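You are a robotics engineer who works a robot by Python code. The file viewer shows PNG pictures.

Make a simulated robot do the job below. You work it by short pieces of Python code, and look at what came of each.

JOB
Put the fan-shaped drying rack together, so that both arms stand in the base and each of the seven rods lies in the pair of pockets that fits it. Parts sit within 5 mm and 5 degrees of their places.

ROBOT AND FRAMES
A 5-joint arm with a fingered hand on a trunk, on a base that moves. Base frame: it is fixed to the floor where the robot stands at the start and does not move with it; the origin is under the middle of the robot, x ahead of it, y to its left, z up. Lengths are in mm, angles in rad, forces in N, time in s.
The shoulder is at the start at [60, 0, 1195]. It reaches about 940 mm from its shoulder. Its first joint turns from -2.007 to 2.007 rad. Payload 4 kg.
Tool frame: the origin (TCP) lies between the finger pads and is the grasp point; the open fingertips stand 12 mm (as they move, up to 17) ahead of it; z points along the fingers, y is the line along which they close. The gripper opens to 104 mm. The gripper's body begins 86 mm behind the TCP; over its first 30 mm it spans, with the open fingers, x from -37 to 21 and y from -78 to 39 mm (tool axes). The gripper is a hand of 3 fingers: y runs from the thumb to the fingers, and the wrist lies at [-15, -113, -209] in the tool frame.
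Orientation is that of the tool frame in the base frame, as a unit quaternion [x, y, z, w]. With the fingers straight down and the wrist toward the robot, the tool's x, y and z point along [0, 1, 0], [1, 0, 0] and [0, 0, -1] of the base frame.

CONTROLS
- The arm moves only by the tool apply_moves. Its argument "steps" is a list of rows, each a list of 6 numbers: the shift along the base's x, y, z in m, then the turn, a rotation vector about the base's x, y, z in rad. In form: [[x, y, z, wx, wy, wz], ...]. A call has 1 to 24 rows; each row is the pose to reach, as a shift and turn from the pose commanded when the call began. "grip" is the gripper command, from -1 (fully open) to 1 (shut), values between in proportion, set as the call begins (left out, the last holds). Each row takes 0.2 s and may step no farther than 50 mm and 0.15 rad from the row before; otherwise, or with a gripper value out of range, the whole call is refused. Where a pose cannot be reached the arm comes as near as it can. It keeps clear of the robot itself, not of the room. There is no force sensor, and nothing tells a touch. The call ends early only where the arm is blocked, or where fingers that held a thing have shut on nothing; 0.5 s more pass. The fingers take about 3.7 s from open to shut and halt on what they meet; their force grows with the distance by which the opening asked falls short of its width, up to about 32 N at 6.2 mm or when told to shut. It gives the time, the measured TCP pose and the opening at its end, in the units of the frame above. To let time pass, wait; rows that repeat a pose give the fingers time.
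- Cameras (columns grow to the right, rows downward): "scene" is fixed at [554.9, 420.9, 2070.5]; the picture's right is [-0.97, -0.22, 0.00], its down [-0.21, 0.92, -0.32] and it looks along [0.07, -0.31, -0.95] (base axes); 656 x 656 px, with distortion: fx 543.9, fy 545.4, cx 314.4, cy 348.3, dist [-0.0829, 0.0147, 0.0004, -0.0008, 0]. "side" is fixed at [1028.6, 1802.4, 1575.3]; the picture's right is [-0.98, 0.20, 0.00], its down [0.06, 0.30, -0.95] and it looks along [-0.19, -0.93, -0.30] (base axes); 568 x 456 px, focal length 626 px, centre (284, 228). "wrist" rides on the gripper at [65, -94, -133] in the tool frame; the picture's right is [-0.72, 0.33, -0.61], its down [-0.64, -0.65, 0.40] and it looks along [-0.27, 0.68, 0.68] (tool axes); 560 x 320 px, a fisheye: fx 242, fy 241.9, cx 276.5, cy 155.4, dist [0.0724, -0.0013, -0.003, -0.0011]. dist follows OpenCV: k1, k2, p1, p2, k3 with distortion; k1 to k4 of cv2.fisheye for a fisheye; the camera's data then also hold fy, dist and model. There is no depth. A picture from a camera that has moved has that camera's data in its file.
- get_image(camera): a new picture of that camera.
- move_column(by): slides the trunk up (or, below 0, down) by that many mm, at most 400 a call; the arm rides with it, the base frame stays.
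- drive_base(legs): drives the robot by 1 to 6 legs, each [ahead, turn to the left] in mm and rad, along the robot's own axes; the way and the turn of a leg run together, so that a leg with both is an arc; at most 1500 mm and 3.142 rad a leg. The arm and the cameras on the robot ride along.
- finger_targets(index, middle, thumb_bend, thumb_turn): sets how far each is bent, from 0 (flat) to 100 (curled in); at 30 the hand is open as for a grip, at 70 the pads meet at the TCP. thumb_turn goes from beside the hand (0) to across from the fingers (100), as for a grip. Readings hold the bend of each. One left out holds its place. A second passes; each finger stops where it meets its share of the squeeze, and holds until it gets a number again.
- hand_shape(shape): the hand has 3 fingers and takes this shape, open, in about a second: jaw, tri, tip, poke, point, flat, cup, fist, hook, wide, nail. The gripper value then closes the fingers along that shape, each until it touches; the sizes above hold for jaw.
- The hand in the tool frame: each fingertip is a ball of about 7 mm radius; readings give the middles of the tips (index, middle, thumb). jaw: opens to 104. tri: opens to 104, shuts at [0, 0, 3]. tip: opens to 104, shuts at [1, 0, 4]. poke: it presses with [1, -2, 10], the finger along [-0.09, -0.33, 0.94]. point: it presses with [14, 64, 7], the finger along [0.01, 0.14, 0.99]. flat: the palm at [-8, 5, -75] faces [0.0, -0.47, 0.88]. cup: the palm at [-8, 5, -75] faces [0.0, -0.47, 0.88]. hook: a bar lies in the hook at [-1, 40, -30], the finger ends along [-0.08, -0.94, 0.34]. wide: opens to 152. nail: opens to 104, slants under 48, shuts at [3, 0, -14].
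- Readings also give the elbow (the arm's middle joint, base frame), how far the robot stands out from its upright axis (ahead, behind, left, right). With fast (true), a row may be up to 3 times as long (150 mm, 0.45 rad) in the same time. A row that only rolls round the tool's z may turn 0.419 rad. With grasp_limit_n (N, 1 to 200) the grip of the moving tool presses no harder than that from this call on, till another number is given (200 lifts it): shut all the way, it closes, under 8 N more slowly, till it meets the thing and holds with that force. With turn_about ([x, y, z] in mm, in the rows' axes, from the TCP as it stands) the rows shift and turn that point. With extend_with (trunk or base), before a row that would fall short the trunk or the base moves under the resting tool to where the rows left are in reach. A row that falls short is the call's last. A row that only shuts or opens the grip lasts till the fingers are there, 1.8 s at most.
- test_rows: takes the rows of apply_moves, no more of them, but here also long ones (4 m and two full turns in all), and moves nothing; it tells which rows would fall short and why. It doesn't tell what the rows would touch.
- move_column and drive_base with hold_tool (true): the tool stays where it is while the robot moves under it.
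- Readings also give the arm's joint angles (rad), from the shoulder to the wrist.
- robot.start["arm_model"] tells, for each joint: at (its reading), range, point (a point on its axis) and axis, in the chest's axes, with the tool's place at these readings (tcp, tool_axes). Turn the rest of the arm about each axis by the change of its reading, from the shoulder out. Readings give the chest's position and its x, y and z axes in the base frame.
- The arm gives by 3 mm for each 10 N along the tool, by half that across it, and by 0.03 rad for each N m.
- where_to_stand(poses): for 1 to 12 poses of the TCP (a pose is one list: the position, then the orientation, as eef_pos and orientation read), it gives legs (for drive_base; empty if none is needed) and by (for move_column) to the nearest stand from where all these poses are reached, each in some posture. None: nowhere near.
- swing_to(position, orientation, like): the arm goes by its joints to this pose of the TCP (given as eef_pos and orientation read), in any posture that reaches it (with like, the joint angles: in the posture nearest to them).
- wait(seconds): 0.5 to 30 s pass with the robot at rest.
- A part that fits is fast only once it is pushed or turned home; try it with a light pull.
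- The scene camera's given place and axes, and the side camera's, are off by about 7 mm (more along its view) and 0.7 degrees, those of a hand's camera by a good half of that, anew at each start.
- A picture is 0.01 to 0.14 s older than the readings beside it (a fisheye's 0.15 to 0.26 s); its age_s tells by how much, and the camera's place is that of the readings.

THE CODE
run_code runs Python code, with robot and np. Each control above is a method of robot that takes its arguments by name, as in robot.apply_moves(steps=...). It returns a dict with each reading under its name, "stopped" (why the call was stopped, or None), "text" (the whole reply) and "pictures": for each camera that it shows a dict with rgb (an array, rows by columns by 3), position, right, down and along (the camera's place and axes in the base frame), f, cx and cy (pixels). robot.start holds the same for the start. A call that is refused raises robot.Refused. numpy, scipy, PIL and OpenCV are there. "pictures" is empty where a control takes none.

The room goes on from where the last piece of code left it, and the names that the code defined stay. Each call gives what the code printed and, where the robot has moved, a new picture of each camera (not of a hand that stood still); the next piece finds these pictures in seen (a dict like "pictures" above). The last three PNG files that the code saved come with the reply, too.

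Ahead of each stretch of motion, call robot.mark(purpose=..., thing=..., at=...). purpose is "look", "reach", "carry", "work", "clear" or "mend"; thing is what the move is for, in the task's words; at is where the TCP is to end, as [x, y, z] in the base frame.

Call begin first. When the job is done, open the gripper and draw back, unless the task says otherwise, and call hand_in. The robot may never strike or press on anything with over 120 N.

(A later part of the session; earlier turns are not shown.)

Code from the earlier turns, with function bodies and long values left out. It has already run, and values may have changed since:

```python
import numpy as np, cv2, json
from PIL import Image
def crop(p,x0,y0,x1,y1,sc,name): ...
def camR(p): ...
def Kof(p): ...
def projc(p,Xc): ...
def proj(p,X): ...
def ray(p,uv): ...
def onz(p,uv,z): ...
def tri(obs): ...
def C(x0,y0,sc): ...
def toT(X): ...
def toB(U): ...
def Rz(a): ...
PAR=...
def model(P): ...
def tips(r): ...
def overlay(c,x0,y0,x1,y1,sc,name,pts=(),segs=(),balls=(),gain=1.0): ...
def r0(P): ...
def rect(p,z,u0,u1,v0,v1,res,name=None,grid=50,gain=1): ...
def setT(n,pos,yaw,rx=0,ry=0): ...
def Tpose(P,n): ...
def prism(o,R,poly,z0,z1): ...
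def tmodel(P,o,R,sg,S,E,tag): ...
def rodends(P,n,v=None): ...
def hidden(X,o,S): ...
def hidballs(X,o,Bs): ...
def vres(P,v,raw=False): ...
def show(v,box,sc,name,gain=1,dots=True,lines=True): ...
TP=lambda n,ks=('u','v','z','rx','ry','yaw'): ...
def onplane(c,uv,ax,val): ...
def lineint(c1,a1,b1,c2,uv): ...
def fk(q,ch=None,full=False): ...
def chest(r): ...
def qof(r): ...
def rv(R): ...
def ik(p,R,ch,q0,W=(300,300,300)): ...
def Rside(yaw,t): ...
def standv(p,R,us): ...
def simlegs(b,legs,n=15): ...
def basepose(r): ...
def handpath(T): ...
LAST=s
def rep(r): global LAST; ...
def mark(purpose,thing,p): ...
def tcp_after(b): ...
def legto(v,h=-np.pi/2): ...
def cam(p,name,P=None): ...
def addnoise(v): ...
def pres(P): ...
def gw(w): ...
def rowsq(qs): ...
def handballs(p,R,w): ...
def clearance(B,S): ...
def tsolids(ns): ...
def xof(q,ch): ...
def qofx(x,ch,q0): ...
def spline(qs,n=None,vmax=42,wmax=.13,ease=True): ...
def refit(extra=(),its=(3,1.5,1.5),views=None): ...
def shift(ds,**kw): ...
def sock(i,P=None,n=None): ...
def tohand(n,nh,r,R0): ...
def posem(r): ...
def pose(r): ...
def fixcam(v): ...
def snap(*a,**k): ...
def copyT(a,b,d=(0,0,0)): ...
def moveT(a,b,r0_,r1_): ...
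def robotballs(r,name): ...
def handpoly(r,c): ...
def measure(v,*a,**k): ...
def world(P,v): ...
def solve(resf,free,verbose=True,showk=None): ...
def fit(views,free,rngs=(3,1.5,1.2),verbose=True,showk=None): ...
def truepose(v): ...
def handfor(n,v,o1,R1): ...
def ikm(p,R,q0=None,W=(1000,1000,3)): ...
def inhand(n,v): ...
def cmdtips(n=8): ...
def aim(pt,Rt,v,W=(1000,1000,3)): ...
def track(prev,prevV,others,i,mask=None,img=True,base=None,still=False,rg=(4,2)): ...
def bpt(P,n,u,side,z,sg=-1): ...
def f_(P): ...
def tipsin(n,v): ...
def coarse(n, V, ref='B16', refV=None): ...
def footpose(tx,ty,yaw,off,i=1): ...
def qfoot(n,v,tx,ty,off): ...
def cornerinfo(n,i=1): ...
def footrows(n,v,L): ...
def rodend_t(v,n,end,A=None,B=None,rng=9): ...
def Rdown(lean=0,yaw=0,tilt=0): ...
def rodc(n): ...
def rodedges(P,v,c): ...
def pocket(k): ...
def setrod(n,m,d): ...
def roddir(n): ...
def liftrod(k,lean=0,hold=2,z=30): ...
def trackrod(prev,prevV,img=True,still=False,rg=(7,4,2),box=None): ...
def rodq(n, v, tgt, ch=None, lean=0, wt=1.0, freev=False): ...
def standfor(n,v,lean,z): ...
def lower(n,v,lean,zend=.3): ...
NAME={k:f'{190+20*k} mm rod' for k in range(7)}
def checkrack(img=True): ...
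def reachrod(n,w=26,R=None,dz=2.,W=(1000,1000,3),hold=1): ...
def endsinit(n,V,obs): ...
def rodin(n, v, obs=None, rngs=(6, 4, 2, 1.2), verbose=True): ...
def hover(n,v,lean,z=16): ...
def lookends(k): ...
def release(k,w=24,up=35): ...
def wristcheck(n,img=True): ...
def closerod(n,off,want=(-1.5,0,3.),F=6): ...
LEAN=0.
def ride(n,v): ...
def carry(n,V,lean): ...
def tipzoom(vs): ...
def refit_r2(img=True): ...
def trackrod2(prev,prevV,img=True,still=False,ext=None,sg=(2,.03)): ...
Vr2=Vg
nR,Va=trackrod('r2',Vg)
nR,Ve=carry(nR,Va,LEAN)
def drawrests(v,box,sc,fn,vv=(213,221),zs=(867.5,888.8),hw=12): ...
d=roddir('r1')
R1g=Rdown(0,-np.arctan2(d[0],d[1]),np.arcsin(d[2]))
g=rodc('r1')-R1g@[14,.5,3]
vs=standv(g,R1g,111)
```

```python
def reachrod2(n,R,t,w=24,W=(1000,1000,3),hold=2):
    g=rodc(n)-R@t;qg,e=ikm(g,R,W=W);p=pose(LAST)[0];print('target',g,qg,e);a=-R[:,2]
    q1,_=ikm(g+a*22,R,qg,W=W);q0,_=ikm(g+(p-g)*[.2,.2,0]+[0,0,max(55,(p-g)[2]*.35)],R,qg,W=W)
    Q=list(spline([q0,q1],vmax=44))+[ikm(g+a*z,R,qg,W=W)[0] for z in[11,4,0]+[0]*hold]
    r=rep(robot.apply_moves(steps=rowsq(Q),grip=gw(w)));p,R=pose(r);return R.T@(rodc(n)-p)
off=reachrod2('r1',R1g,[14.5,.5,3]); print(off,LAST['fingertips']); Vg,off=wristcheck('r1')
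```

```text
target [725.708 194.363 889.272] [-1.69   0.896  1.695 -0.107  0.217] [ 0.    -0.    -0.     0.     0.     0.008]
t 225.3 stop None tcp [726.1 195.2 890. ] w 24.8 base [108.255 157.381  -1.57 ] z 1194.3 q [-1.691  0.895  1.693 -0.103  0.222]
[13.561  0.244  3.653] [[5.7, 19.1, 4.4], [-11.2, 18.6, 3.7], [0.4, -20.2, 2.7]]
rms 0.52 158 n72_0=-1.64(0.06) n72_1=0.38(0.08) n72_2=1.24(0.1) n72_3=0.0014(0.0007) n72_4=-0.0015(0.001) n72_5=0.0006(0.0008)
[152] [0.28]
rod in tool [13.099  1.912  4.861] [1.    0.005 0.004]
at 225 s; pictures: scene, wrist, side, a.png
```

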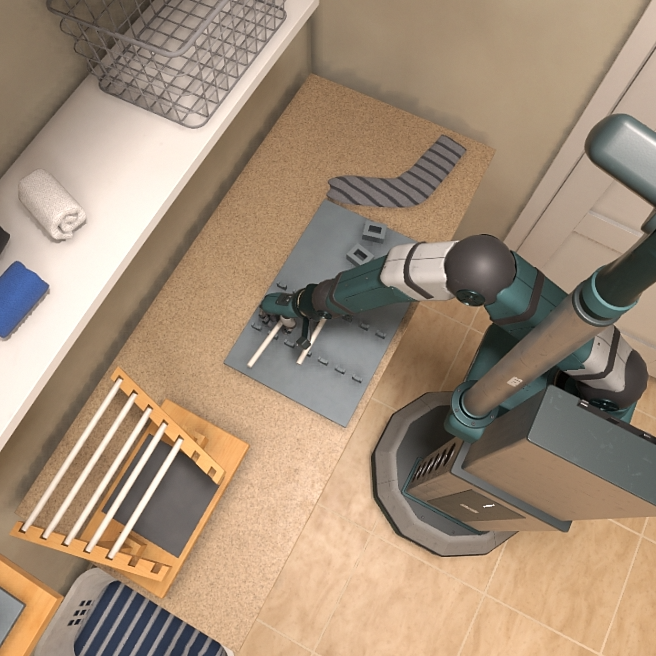

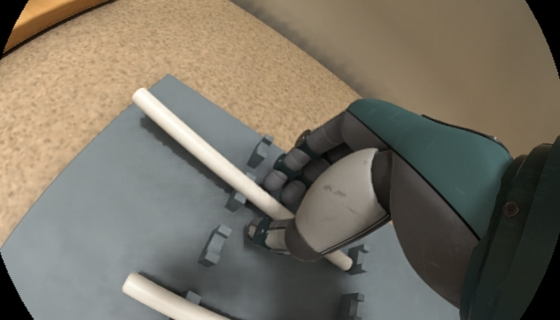

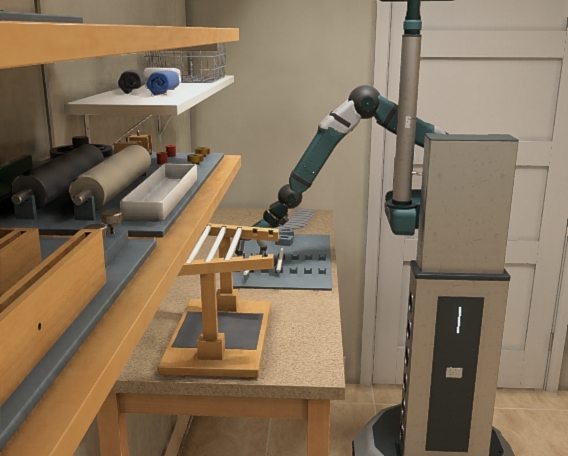

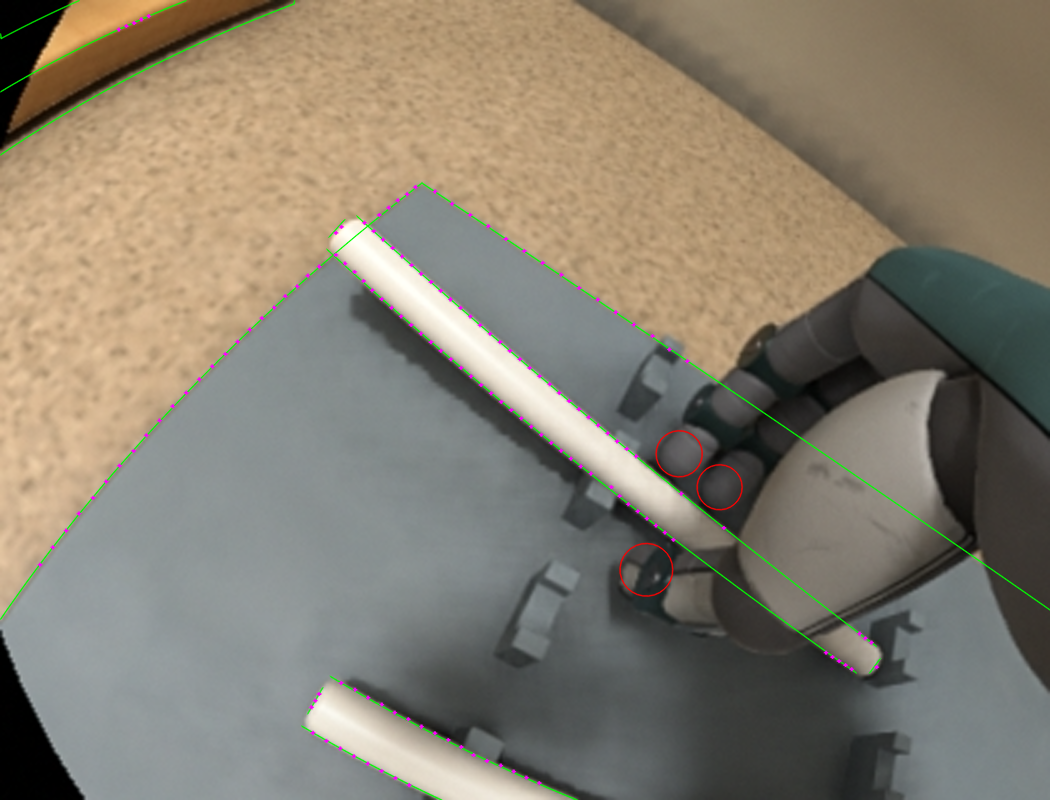

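```python
Vr1=Vg; Vg=closerod('r1',np.array([13.2,1.2,4.4]),want=(13.2,0.3,3.1)); tipzoom([Vr1[2],Vg[2],Ve[2]])
```

```text
trim [ 0.907  0.124 -1.289]
t 226.8 stop None tcp [726.6 195.4 887.9] w 7.1 base [108.449 157.433  -1.57 ] z 1194.3 q [-1.691  0.901  1.689 -0.103  0.223]
[68.0, 69.0, 66.0, 100.0] [[6.5, 9.1, 5.6], [-10.4, 9.5, 3.1], [-0.1, -13.5, 3.1]]
rms 0.56 80 n73_0=-1.60(0.07) n73_1=0.55(0.1) n73_2=1.61(0.3) n73_3=0.0031(0.001) n73_4=-0.0038(0.002) n73_5=-0.0001(0.001)
[74] [0.22]
rod in tool [12.959  1.299  3.103] [1.    0.003 0.007]
at 227 s; pictures: scene, wrist, side, a.png, c.png
```

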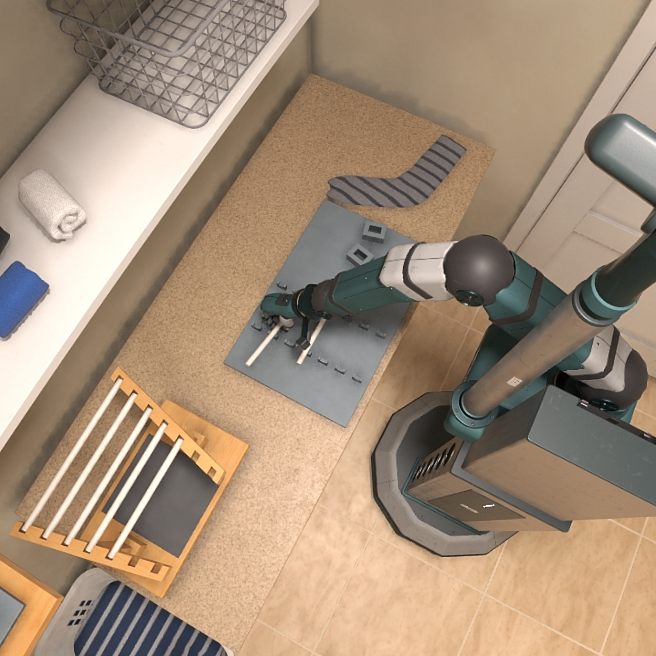

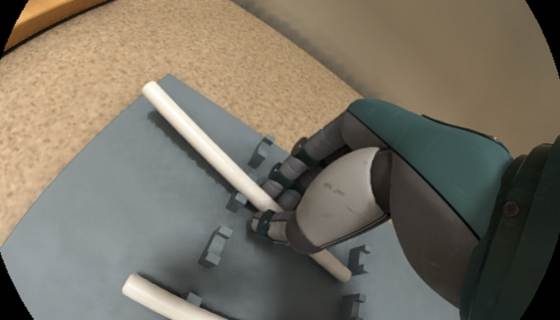

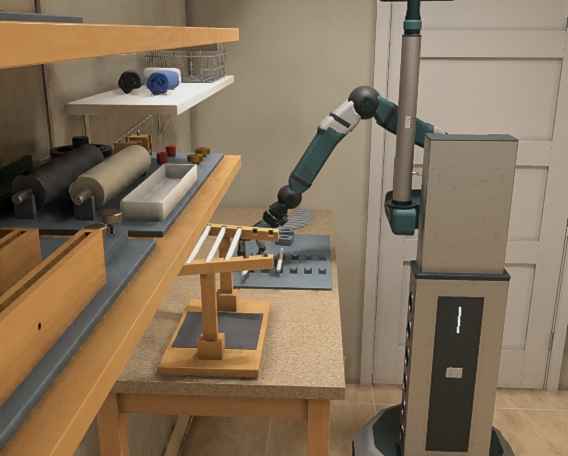

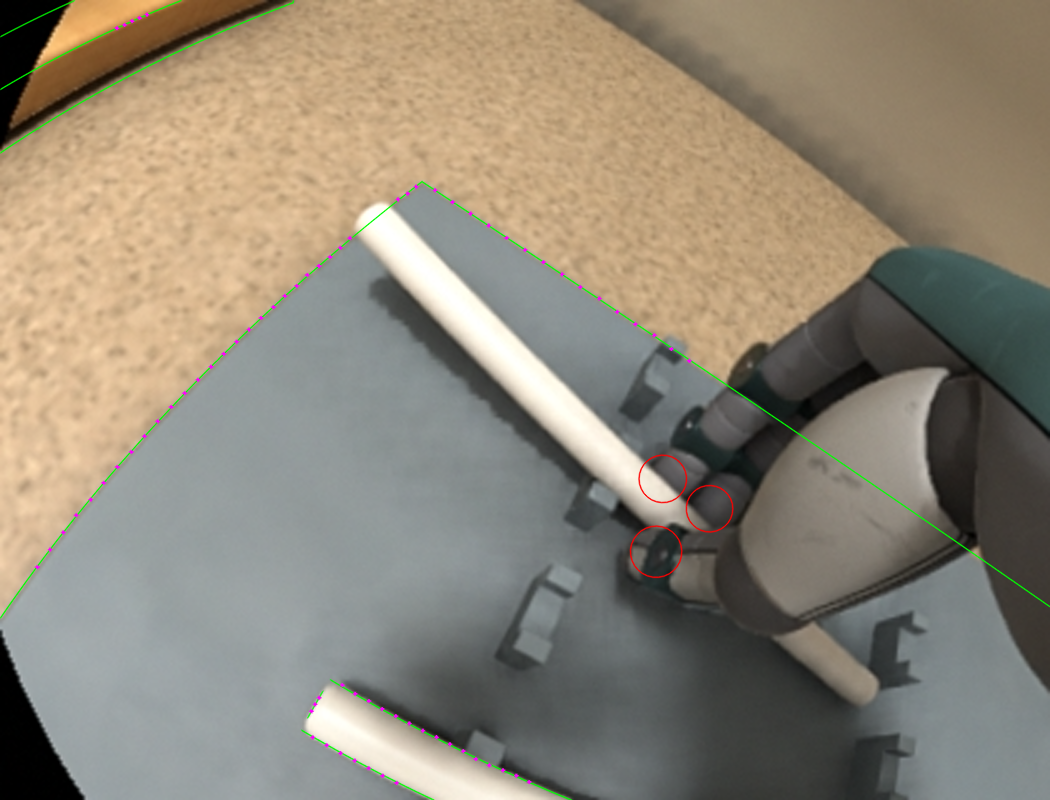

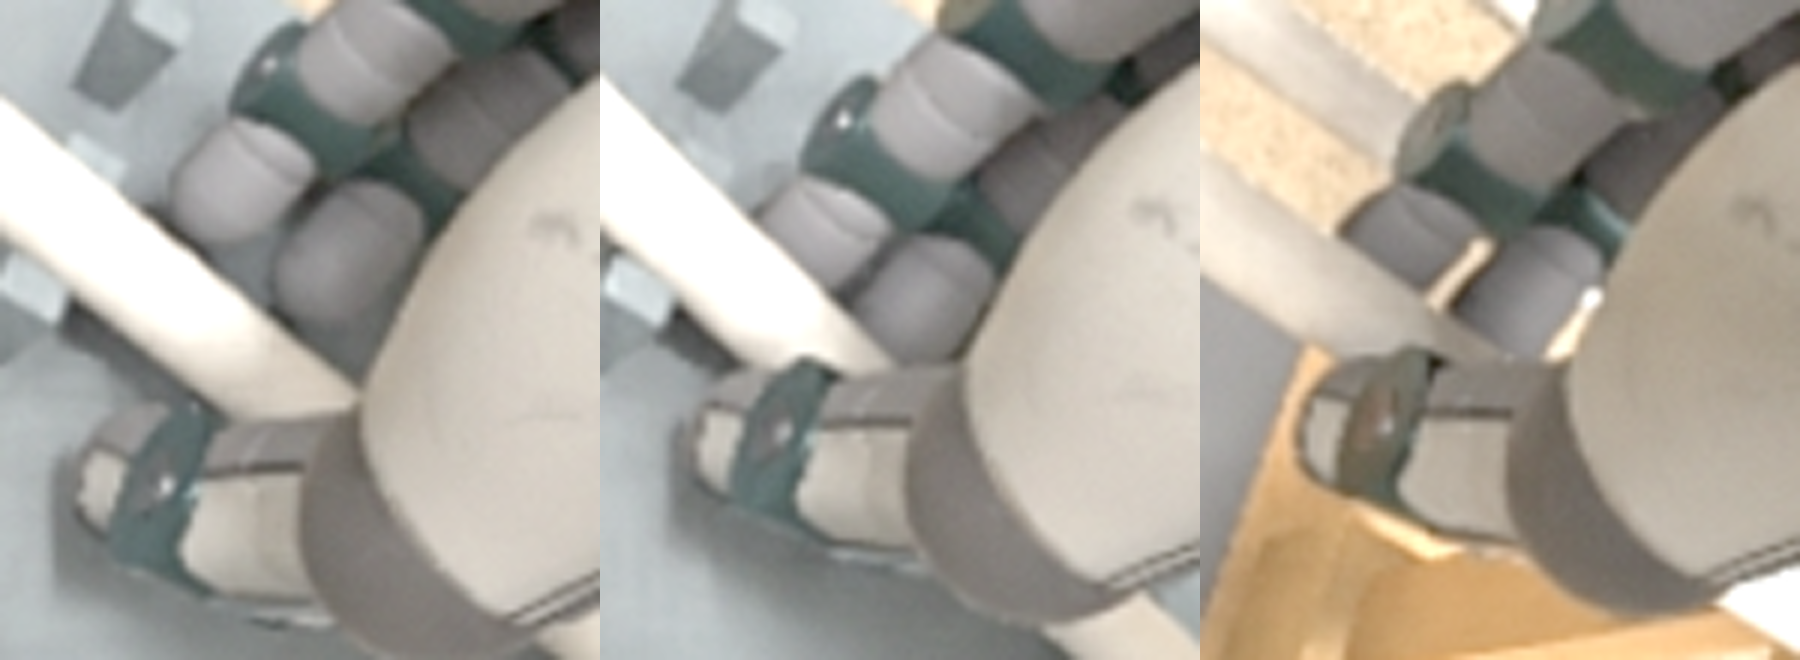

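```python
n1,Vg=trackrod2('r1',Vg,img=False,still=True,ext={'a':.07})
mark('carry',NAME[1],pocket(1).mean(0)+[0,-13,3]); liftrod(1,LEAN,z=38,hold=2); print(LAST['fingertips'],LAST['bend'])
nR,Va=trackrod2(n1,Vg); tipzoom([Vg[2],Va[2],Ve[2]])
```

```text
rms 0.62 190 r1_24u=724.75(0.2) r1_24v=206.33(0.4) r1_24z=888.97(0.4) r1_24a=0.1391(0.004) r1_24b=0.1662(0.006) n74_0=-1.56(0.07) n74_1=0.66(0.1) n74_2=1.54(0.3) n74_3=0.0028(0.001) n74_4=-0.0044(0.002) n74_5=0.0010(0.001)
[31, 0, 148] [0.47, 0.26]
in tool [10.122 -0.908  1.863] [ 0.996  0.082 -0.025] ends-pockets [[31.4, -430.9, -231.0], [60.6, -436.5, -197.3]]
[-1.57   0.302  1.829  0.364 -0.   ] [ 0.  0. -0. -0. -0. -0.]
t 229.3 stop None tcp [ 677.7  112.5 1139.8] w 5.8 base [108.378 157.31   -1.57 ] z 1194.3 q [-1.571  0.302  1.833  0.361 -0.009]
[[5.5, 7.4, 3.6], [-11.4, 8.9, 4.5], [-0.1, -13.5, 3.1]] [68.0, 69.0, 66.0, 100.0]
rms 0.58 490 r1_25u=675.54(0.1) r1_25v=125.66(0.5) r1_25z=1138.23(0.4) r1_25a=0.0387(0.004) r1_25b=-0.0274(0.006) n75_0=-1.80(0.2) n75_1=1.30(0.3) n75_2=1.59(0.2) n75_3=-0.0013(0.0007) n75_4=-0.0041(0.0009) n75_5=-0.0004(0.0004)
[41, 8, 430] [0.17, 0.37, 0.35]
in tool [11.906 -0.283  3.116] [0.999 0.046 0.021] ends-pockets [[-7.6, -513.8, 38.2], [1.2, -514.9, 32.1]]
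at 229 s; pictures: scene, wrist, side, a.png, b.png, c.png
```

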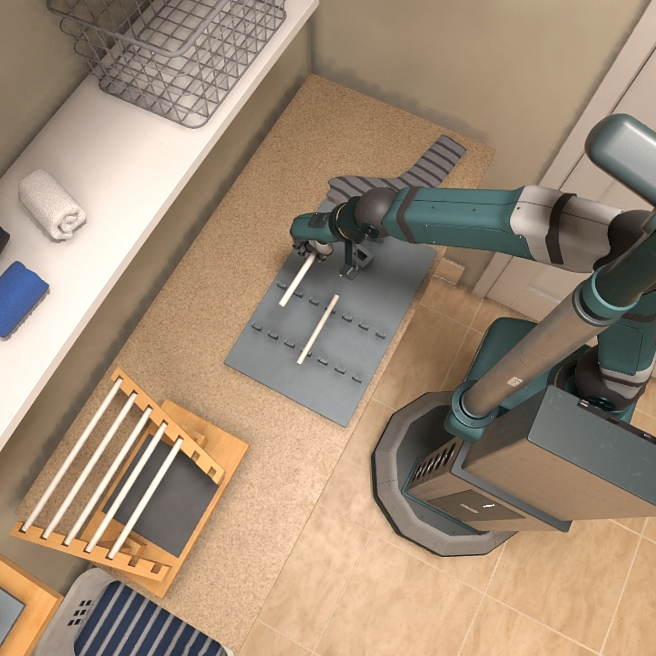

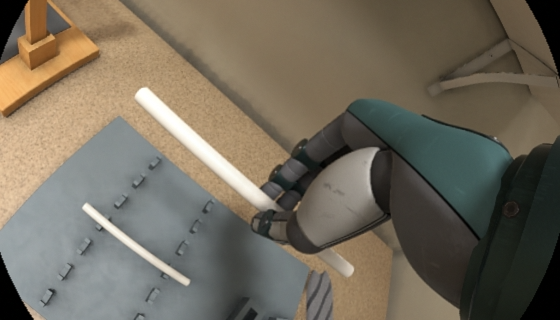

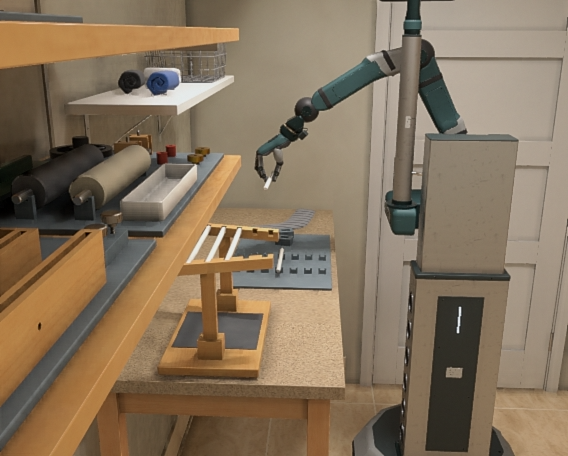

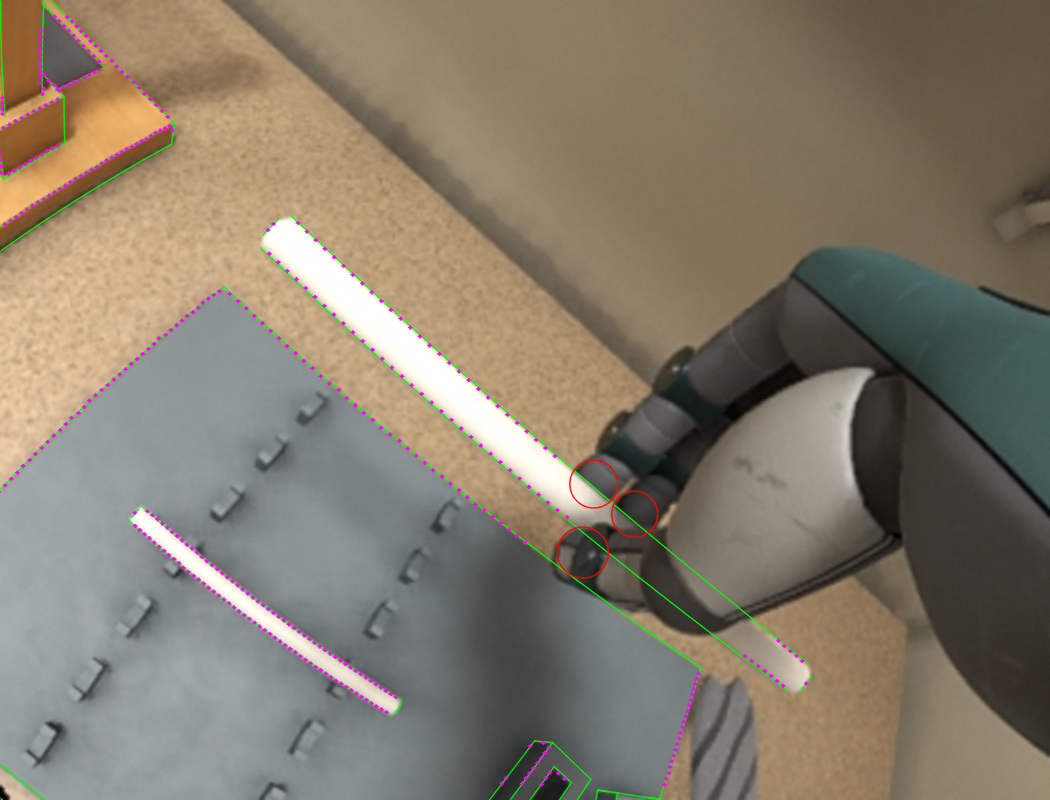

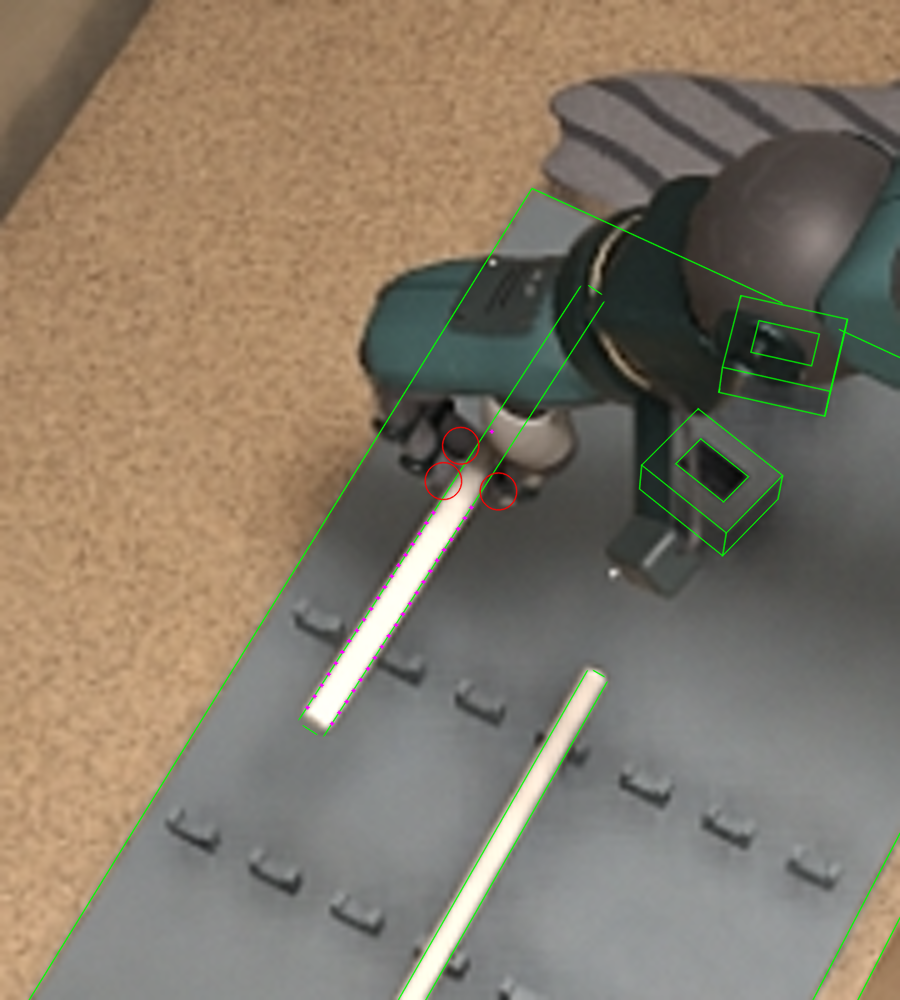

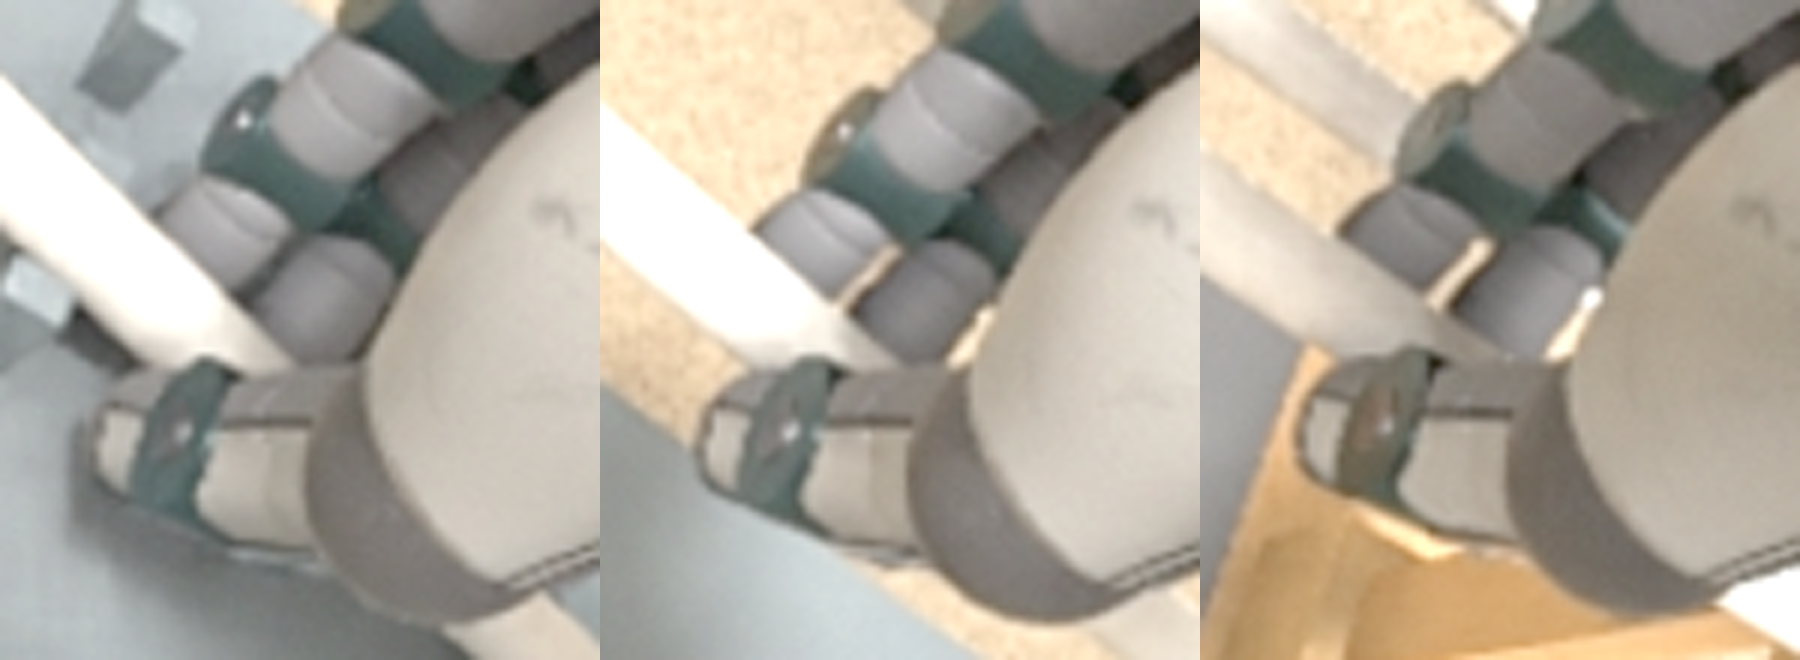

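```python
vs,_=standfor(nR,Va[2],LEAN,34); print(vs)
r=rep(robot.drive_base(legs=[legto(vs+2)])); assert r['stopped'] is None
m,w=ride(nR,Va[2]); hover(m,w,LEAN,z=20)
nR,Ve=trackrod2(nR,Va); print(LAST['fingertips']); print(rodq(nR,Ve[2],pocket(1),lean=LEAN))
```

```text
623.63120801289
t 232.4 stop None tcp [ 678.   578.6 1140.7] w 4.5 base [108.255 626.051  -1.575] z 1194.3 q [-1.571  0.302  1.831  0.363 -0.009]
[-1.654  0.333  1.833  0.329  0.038] [ 0.    -0.     0.    -0.     0.025  0.   ]
t 233.9 stop None tcp [ 679.3  628.4 1125.6] w 4.5 base [108.139 625.709  -1.574] z 1194.3 q [-1.655  0.333  1.836  0.325  0.042]
rms 0.7 937 r1_27u=675.10(0.2) r1_27v=635.39(0.2) r1_27z=1128.71(0.3) r1_27a=-0.0486(0.002) r1_27b=0.0600(0.004) n76_0=0.1704(0.04) n76_1=-0.1160(0.04) n76_2=0.37(0.05) n76_3=-0.0000(0.0003) n76_4=-0.0013(0.0003) n76_5=-0.0003(0.0003)
[50, 12, 864] [0.22, 0.35, 0.43]
in tool [ 7.371 -4.073 -2.602] [ 0.999 -0.002 -0.035] ends-pockets [[1.1, -3.9, 19.5], [-8.4, -5.4, 31.7]]
[[5.8, 8.4, 5.0], [-11.4, 8.9, 4.5], [-0.9, -14.5, 2.8]]
(array([-1.659,  0.381,  1.849,  0.268,  0.102]), array([ 0.001, -0.012,  0.   , -0.068,  9.869,  0.002]))
at 234 s; pictures: scene, wrist, side, a.png, b.png
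```

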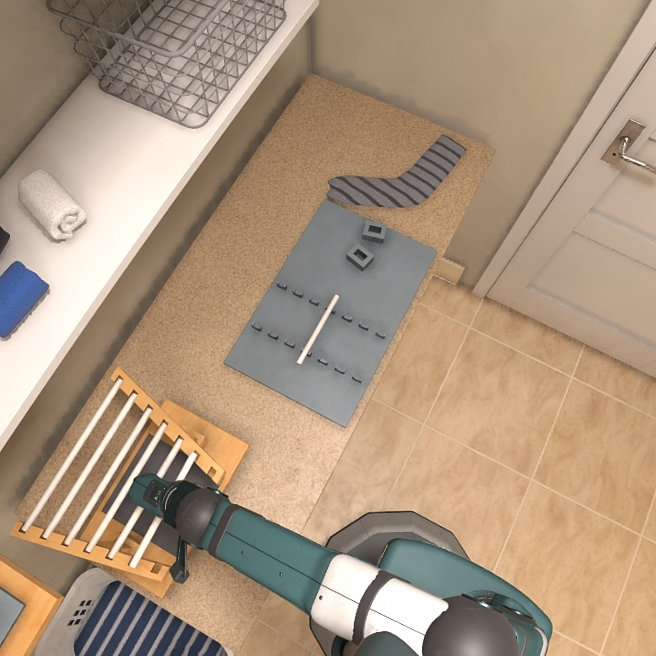

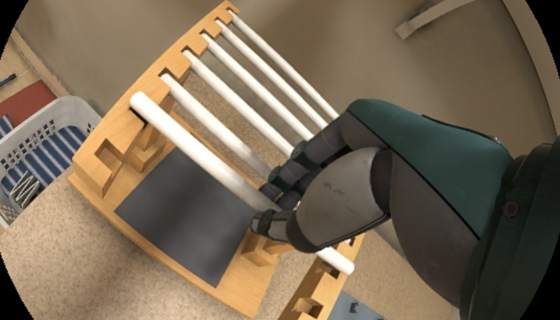

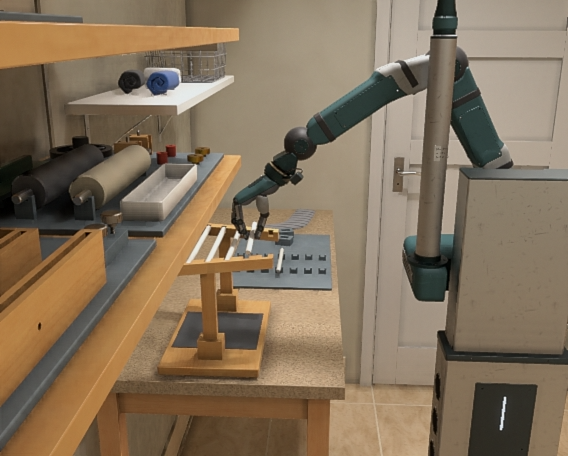

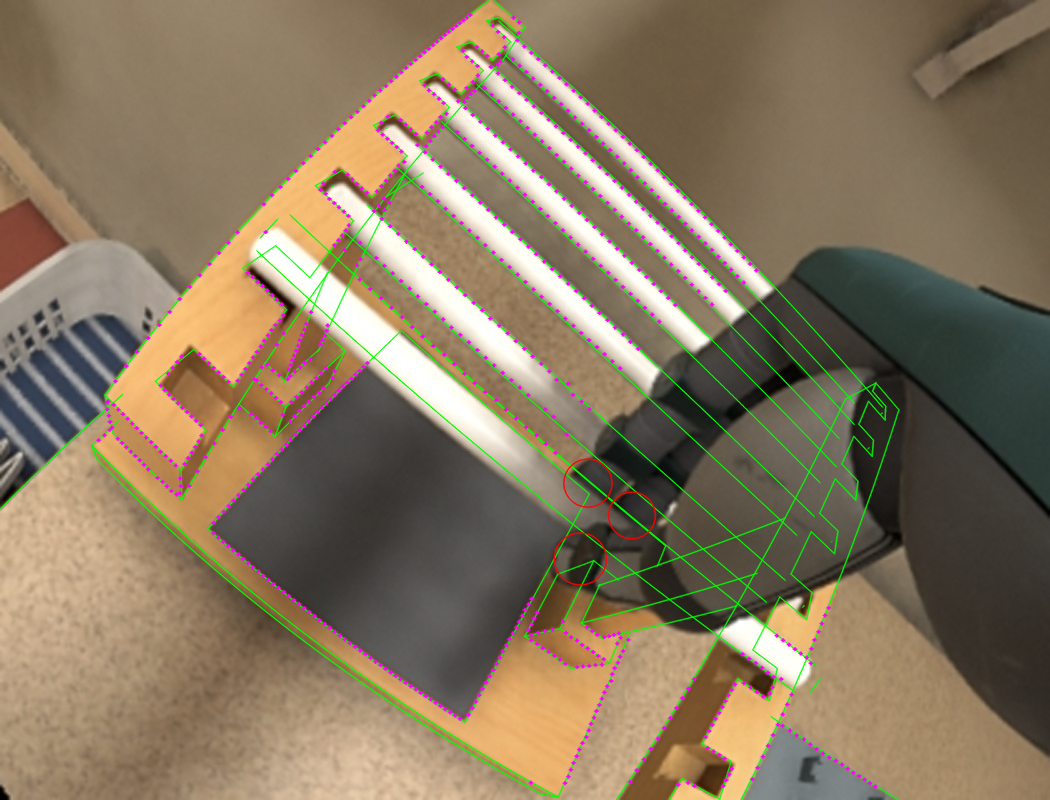

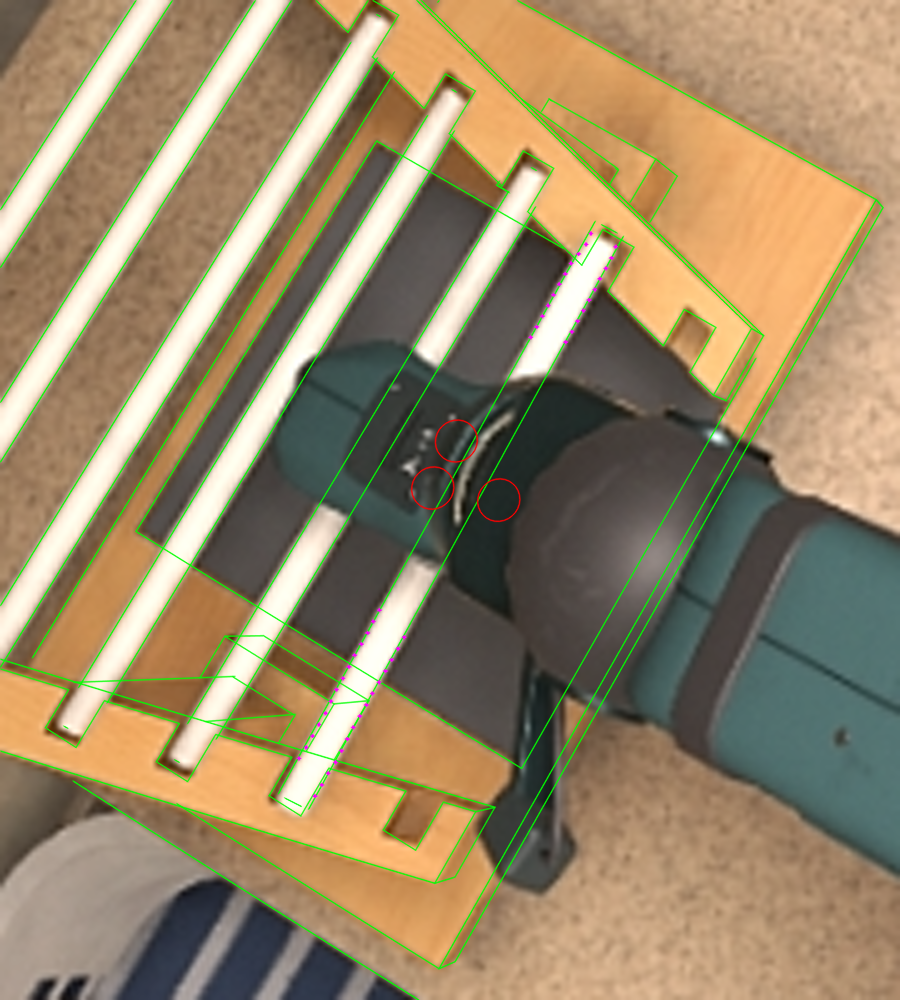

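```python
nA='r1_25'
nR,Ve=trackrod2(nA,Va,ext={'a':-.03,'b':-.025}); print(rodq(nR,Ve[2],pocket(1),lean=LEAN)); tipzoom([Vg[2],Va[2],Ve[2]])
```

```text
rms 0.67 1011 r1_28u=676.20(0.2) r1_28v=639.16(0.2) r1_28z=1123.87(0.3) r1_28a=-0.0342(0.002) r1_28b=0.0033(0.004) n77_0=0.1867(0.04) n77_1=-0.1179(0.04) n77_2=0.37(0.05) n77_3=0.0000(0.0003) n77_4=-0.0011(0.0003) n77_5=-0.0002(0.0003)
[47, 13, 940] [0.18, 0.25, 0.42]
in tool [10.957 -2.828  2.325] [1.    0.013 0.022] ends-pockets [[0.7, -0.4, 20.6], [-5.8, -1.4, 20.9]]
(array([-1.654,  0.369,  1.85 ,  0.277,  0.079]), array([ 0.   , -0.003,  0.   , -0.017,  2.485,  0.   ]))
at 234 s; pictures: a.png, b.png, c.png
```

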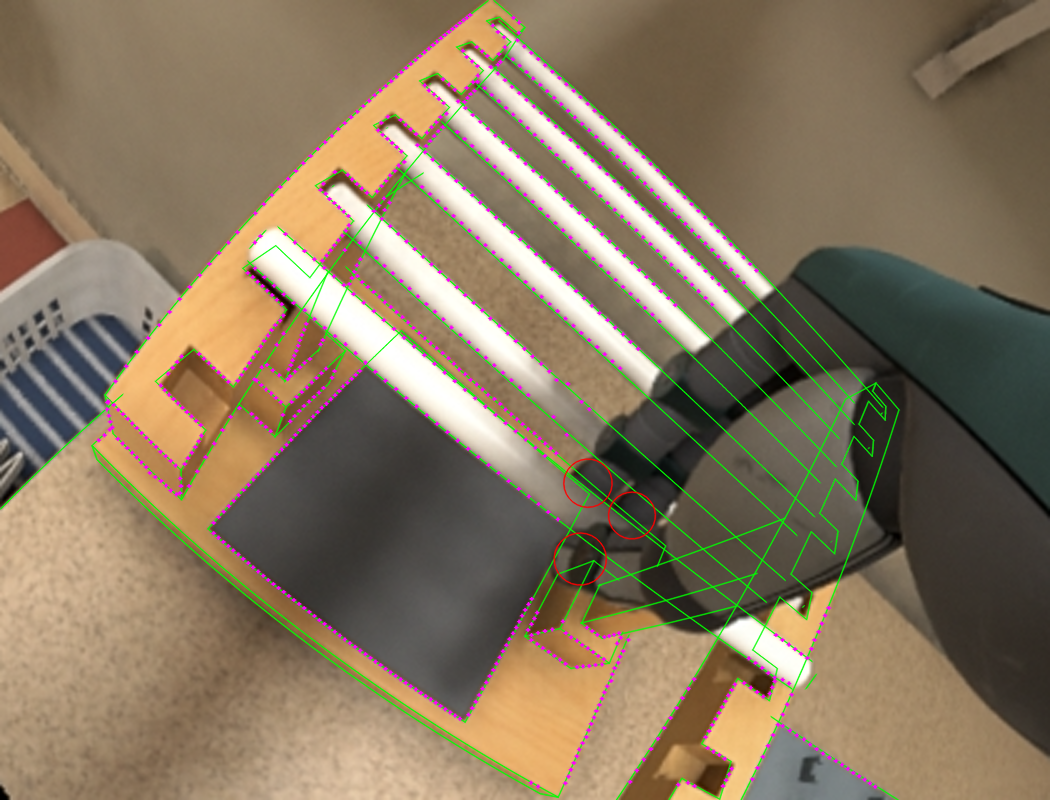

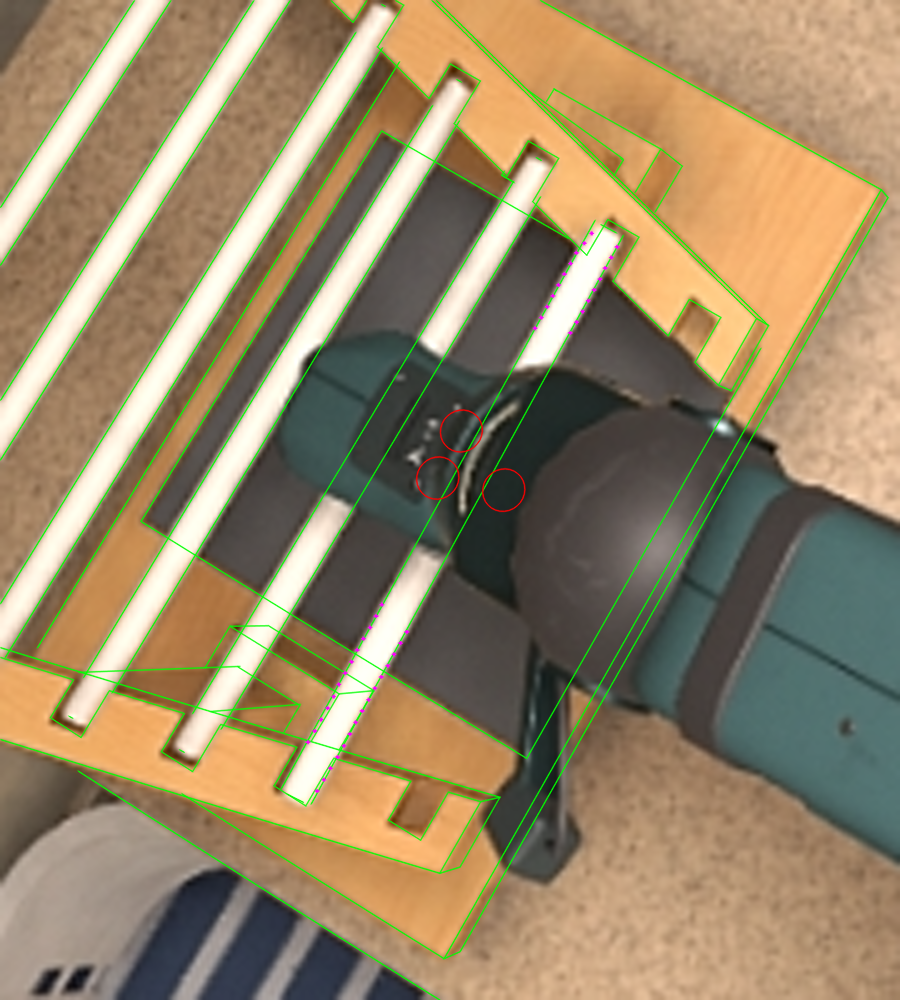

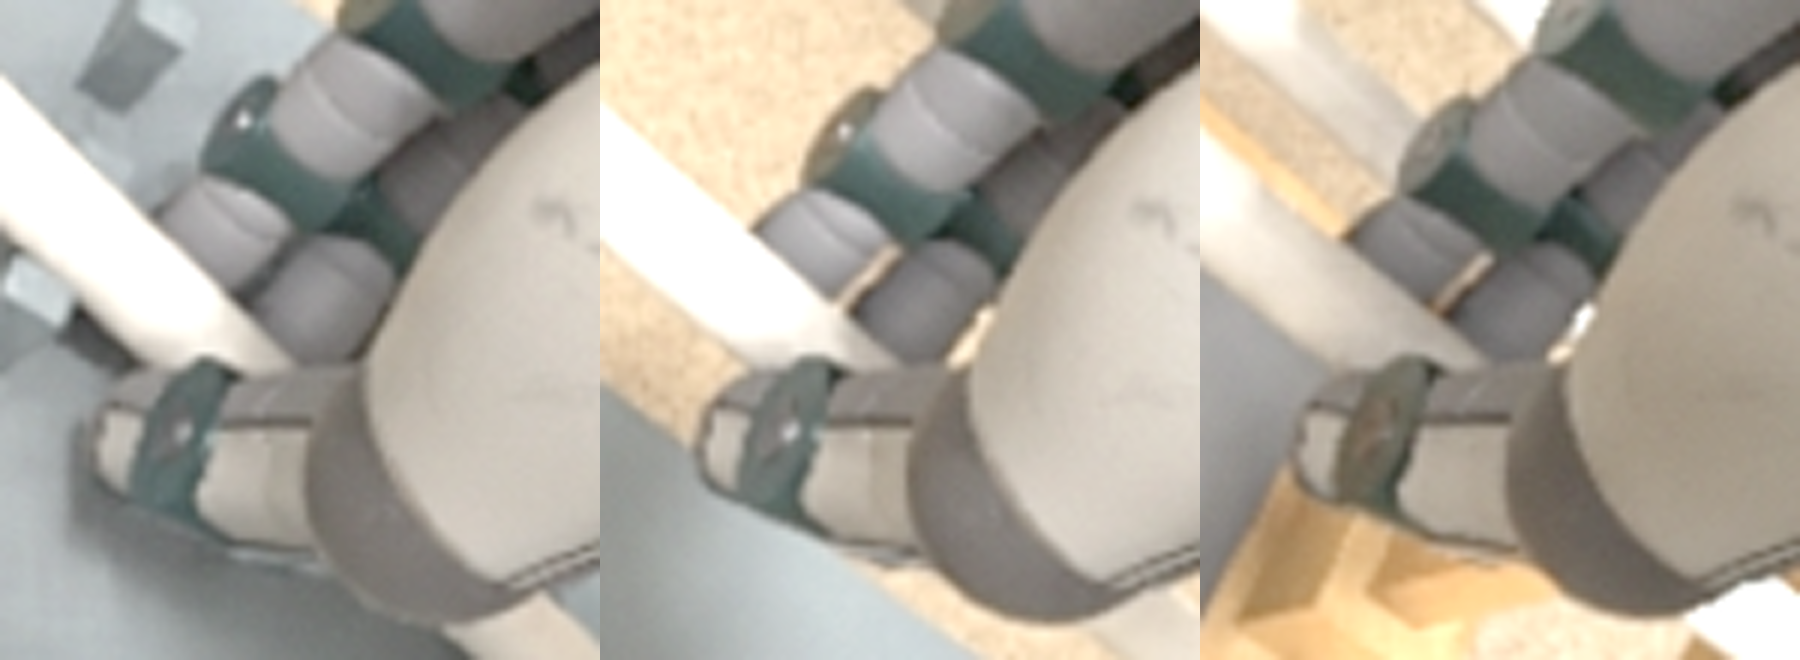

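```python
PAR[nR+'v']+=.4
r=lower(nR,Ve[2],LEAN,zend=-0.3); print(r['fingertips']); V=lookends(1)
```

```text
t 235.2 stop None tcp [ 682.1  628.6 1104.8] w 4.4 base [108.043 625.683  -1.574] z 1194.4 q [-1.653  0.372  1.845  0.283  0.077]
[[6.1, 7.1, 3.9], [-11.4, 8.9, 4.5], [1.1, -14.9, 3.7]]
at 235 s; pictures: scene, wrist, side, c.png
```

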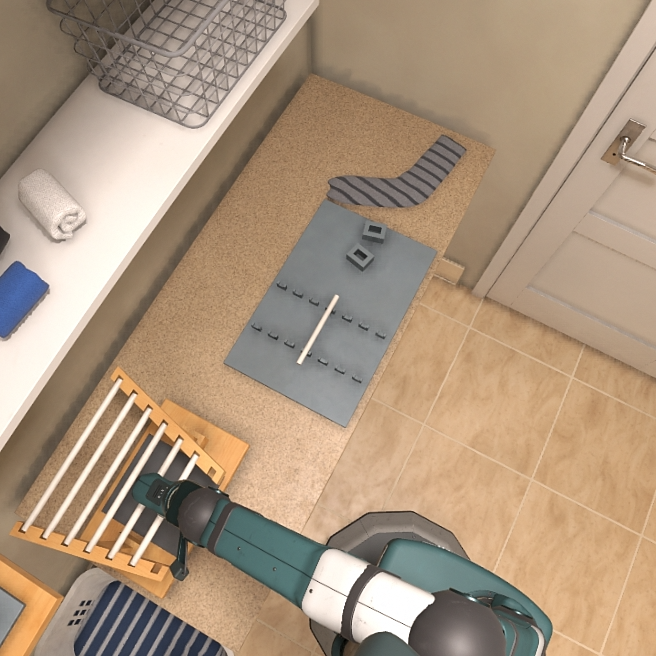

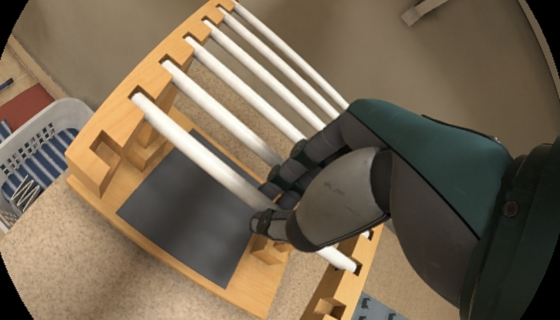

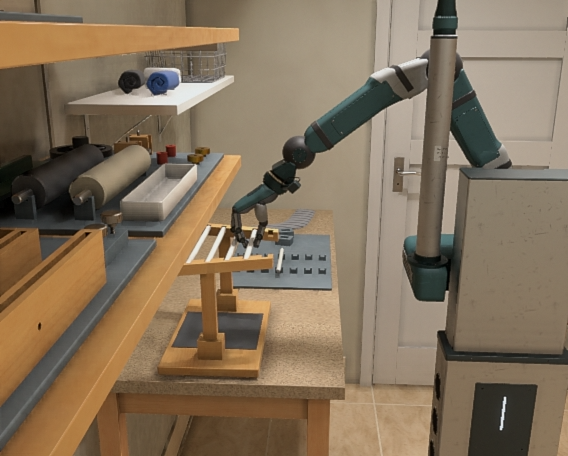

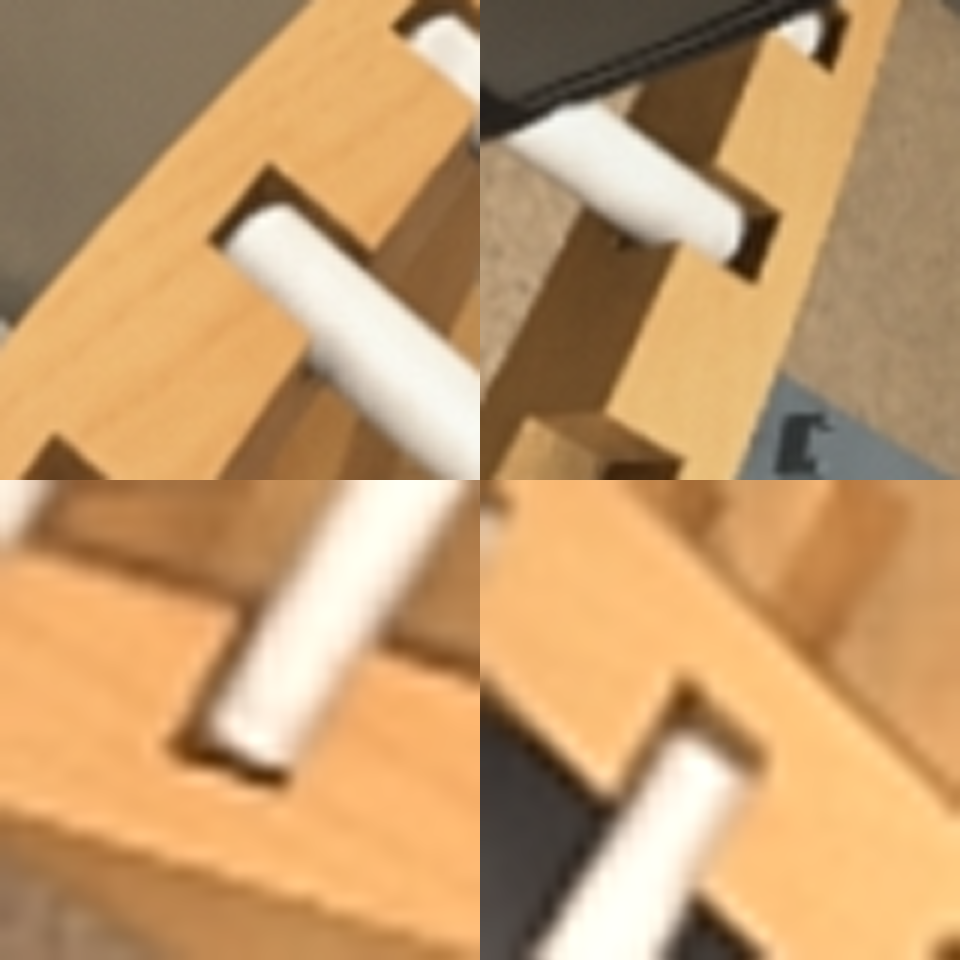

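```python
release(1)
mark('reach',NAME[0],rodc('r0')+[0,0,3]); rep(robot.drive_base(legs=[legto(203)])); V=checkrack()
R=Rdown(); g=rodc('r0')-R@[-1,.5,3]; print(g,ikm(g,R,W=(1000,1000,3)))
```

```text
t 236.8 stop None tcp [ 679.6  628.  1107.8] w 22.8 base [106.335 626.261  -1.574] z 1195.5 q [-1.651  0.365  1.852  0.278  0.075]
[[6.5, 18.7, 4.2], [-11.7, 17.6, 2.3], [0.1, -19.7, 2.7]]
t 238.0 stop None tcp [ 681.5  629.  1141.7] w 23.5 base [108.377 625.98   -1.574] z 1195.5 q [-1.653  0.319  1.808  0.372  0.077]
t 241.2 stop None tcp [ 680.   199.5 1141.4] w 23.4 base [106.729 200.557  -1.582] z 1195.0 q [-1.653  0.319  1.808  0.37   0.077]
rms 0.45 1038 AFu=756.33(0.3) AFv=765.52(0.4) AFz=885.80(0.1) AFrx=0.0001(0.002) AFry=-0.0024(0.001) AFyaw=0.0016(0.001) BFu=756.95(0.3) BFv=514.47(1) BFz=885.48(0.2) BFrx=-0.0023(0.004) BFry=-0.0018(0.002) BFyaw=0.0026(0.001)
[805, 233] [0.22, 0.22]
r6F du [-0.1 -0.2] dv 0.1 len 309.6
r5F du [-0.1 -0. ] dv 0.5 len 289.9
r4F du [ 0.1 -0.1] dv 0.4 len 269.7
r3F du [-0.  -0.1] dv 1.2 len 249.6
r2F du [0. 0.] dv 0.2 len 229.4
r1F du [-0.1 -0. ] dv 0.7 len 209.6
[639.172 158.132 891.926] (array([-1.586,  0.747,  2.029, -0.279,  0.   ]), array([ 0.   , -0.   ,  0.   ,  0.   ,  0.   ,  0.004]))
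at 241 s; pictures: scene, wrist, side, c.png
```

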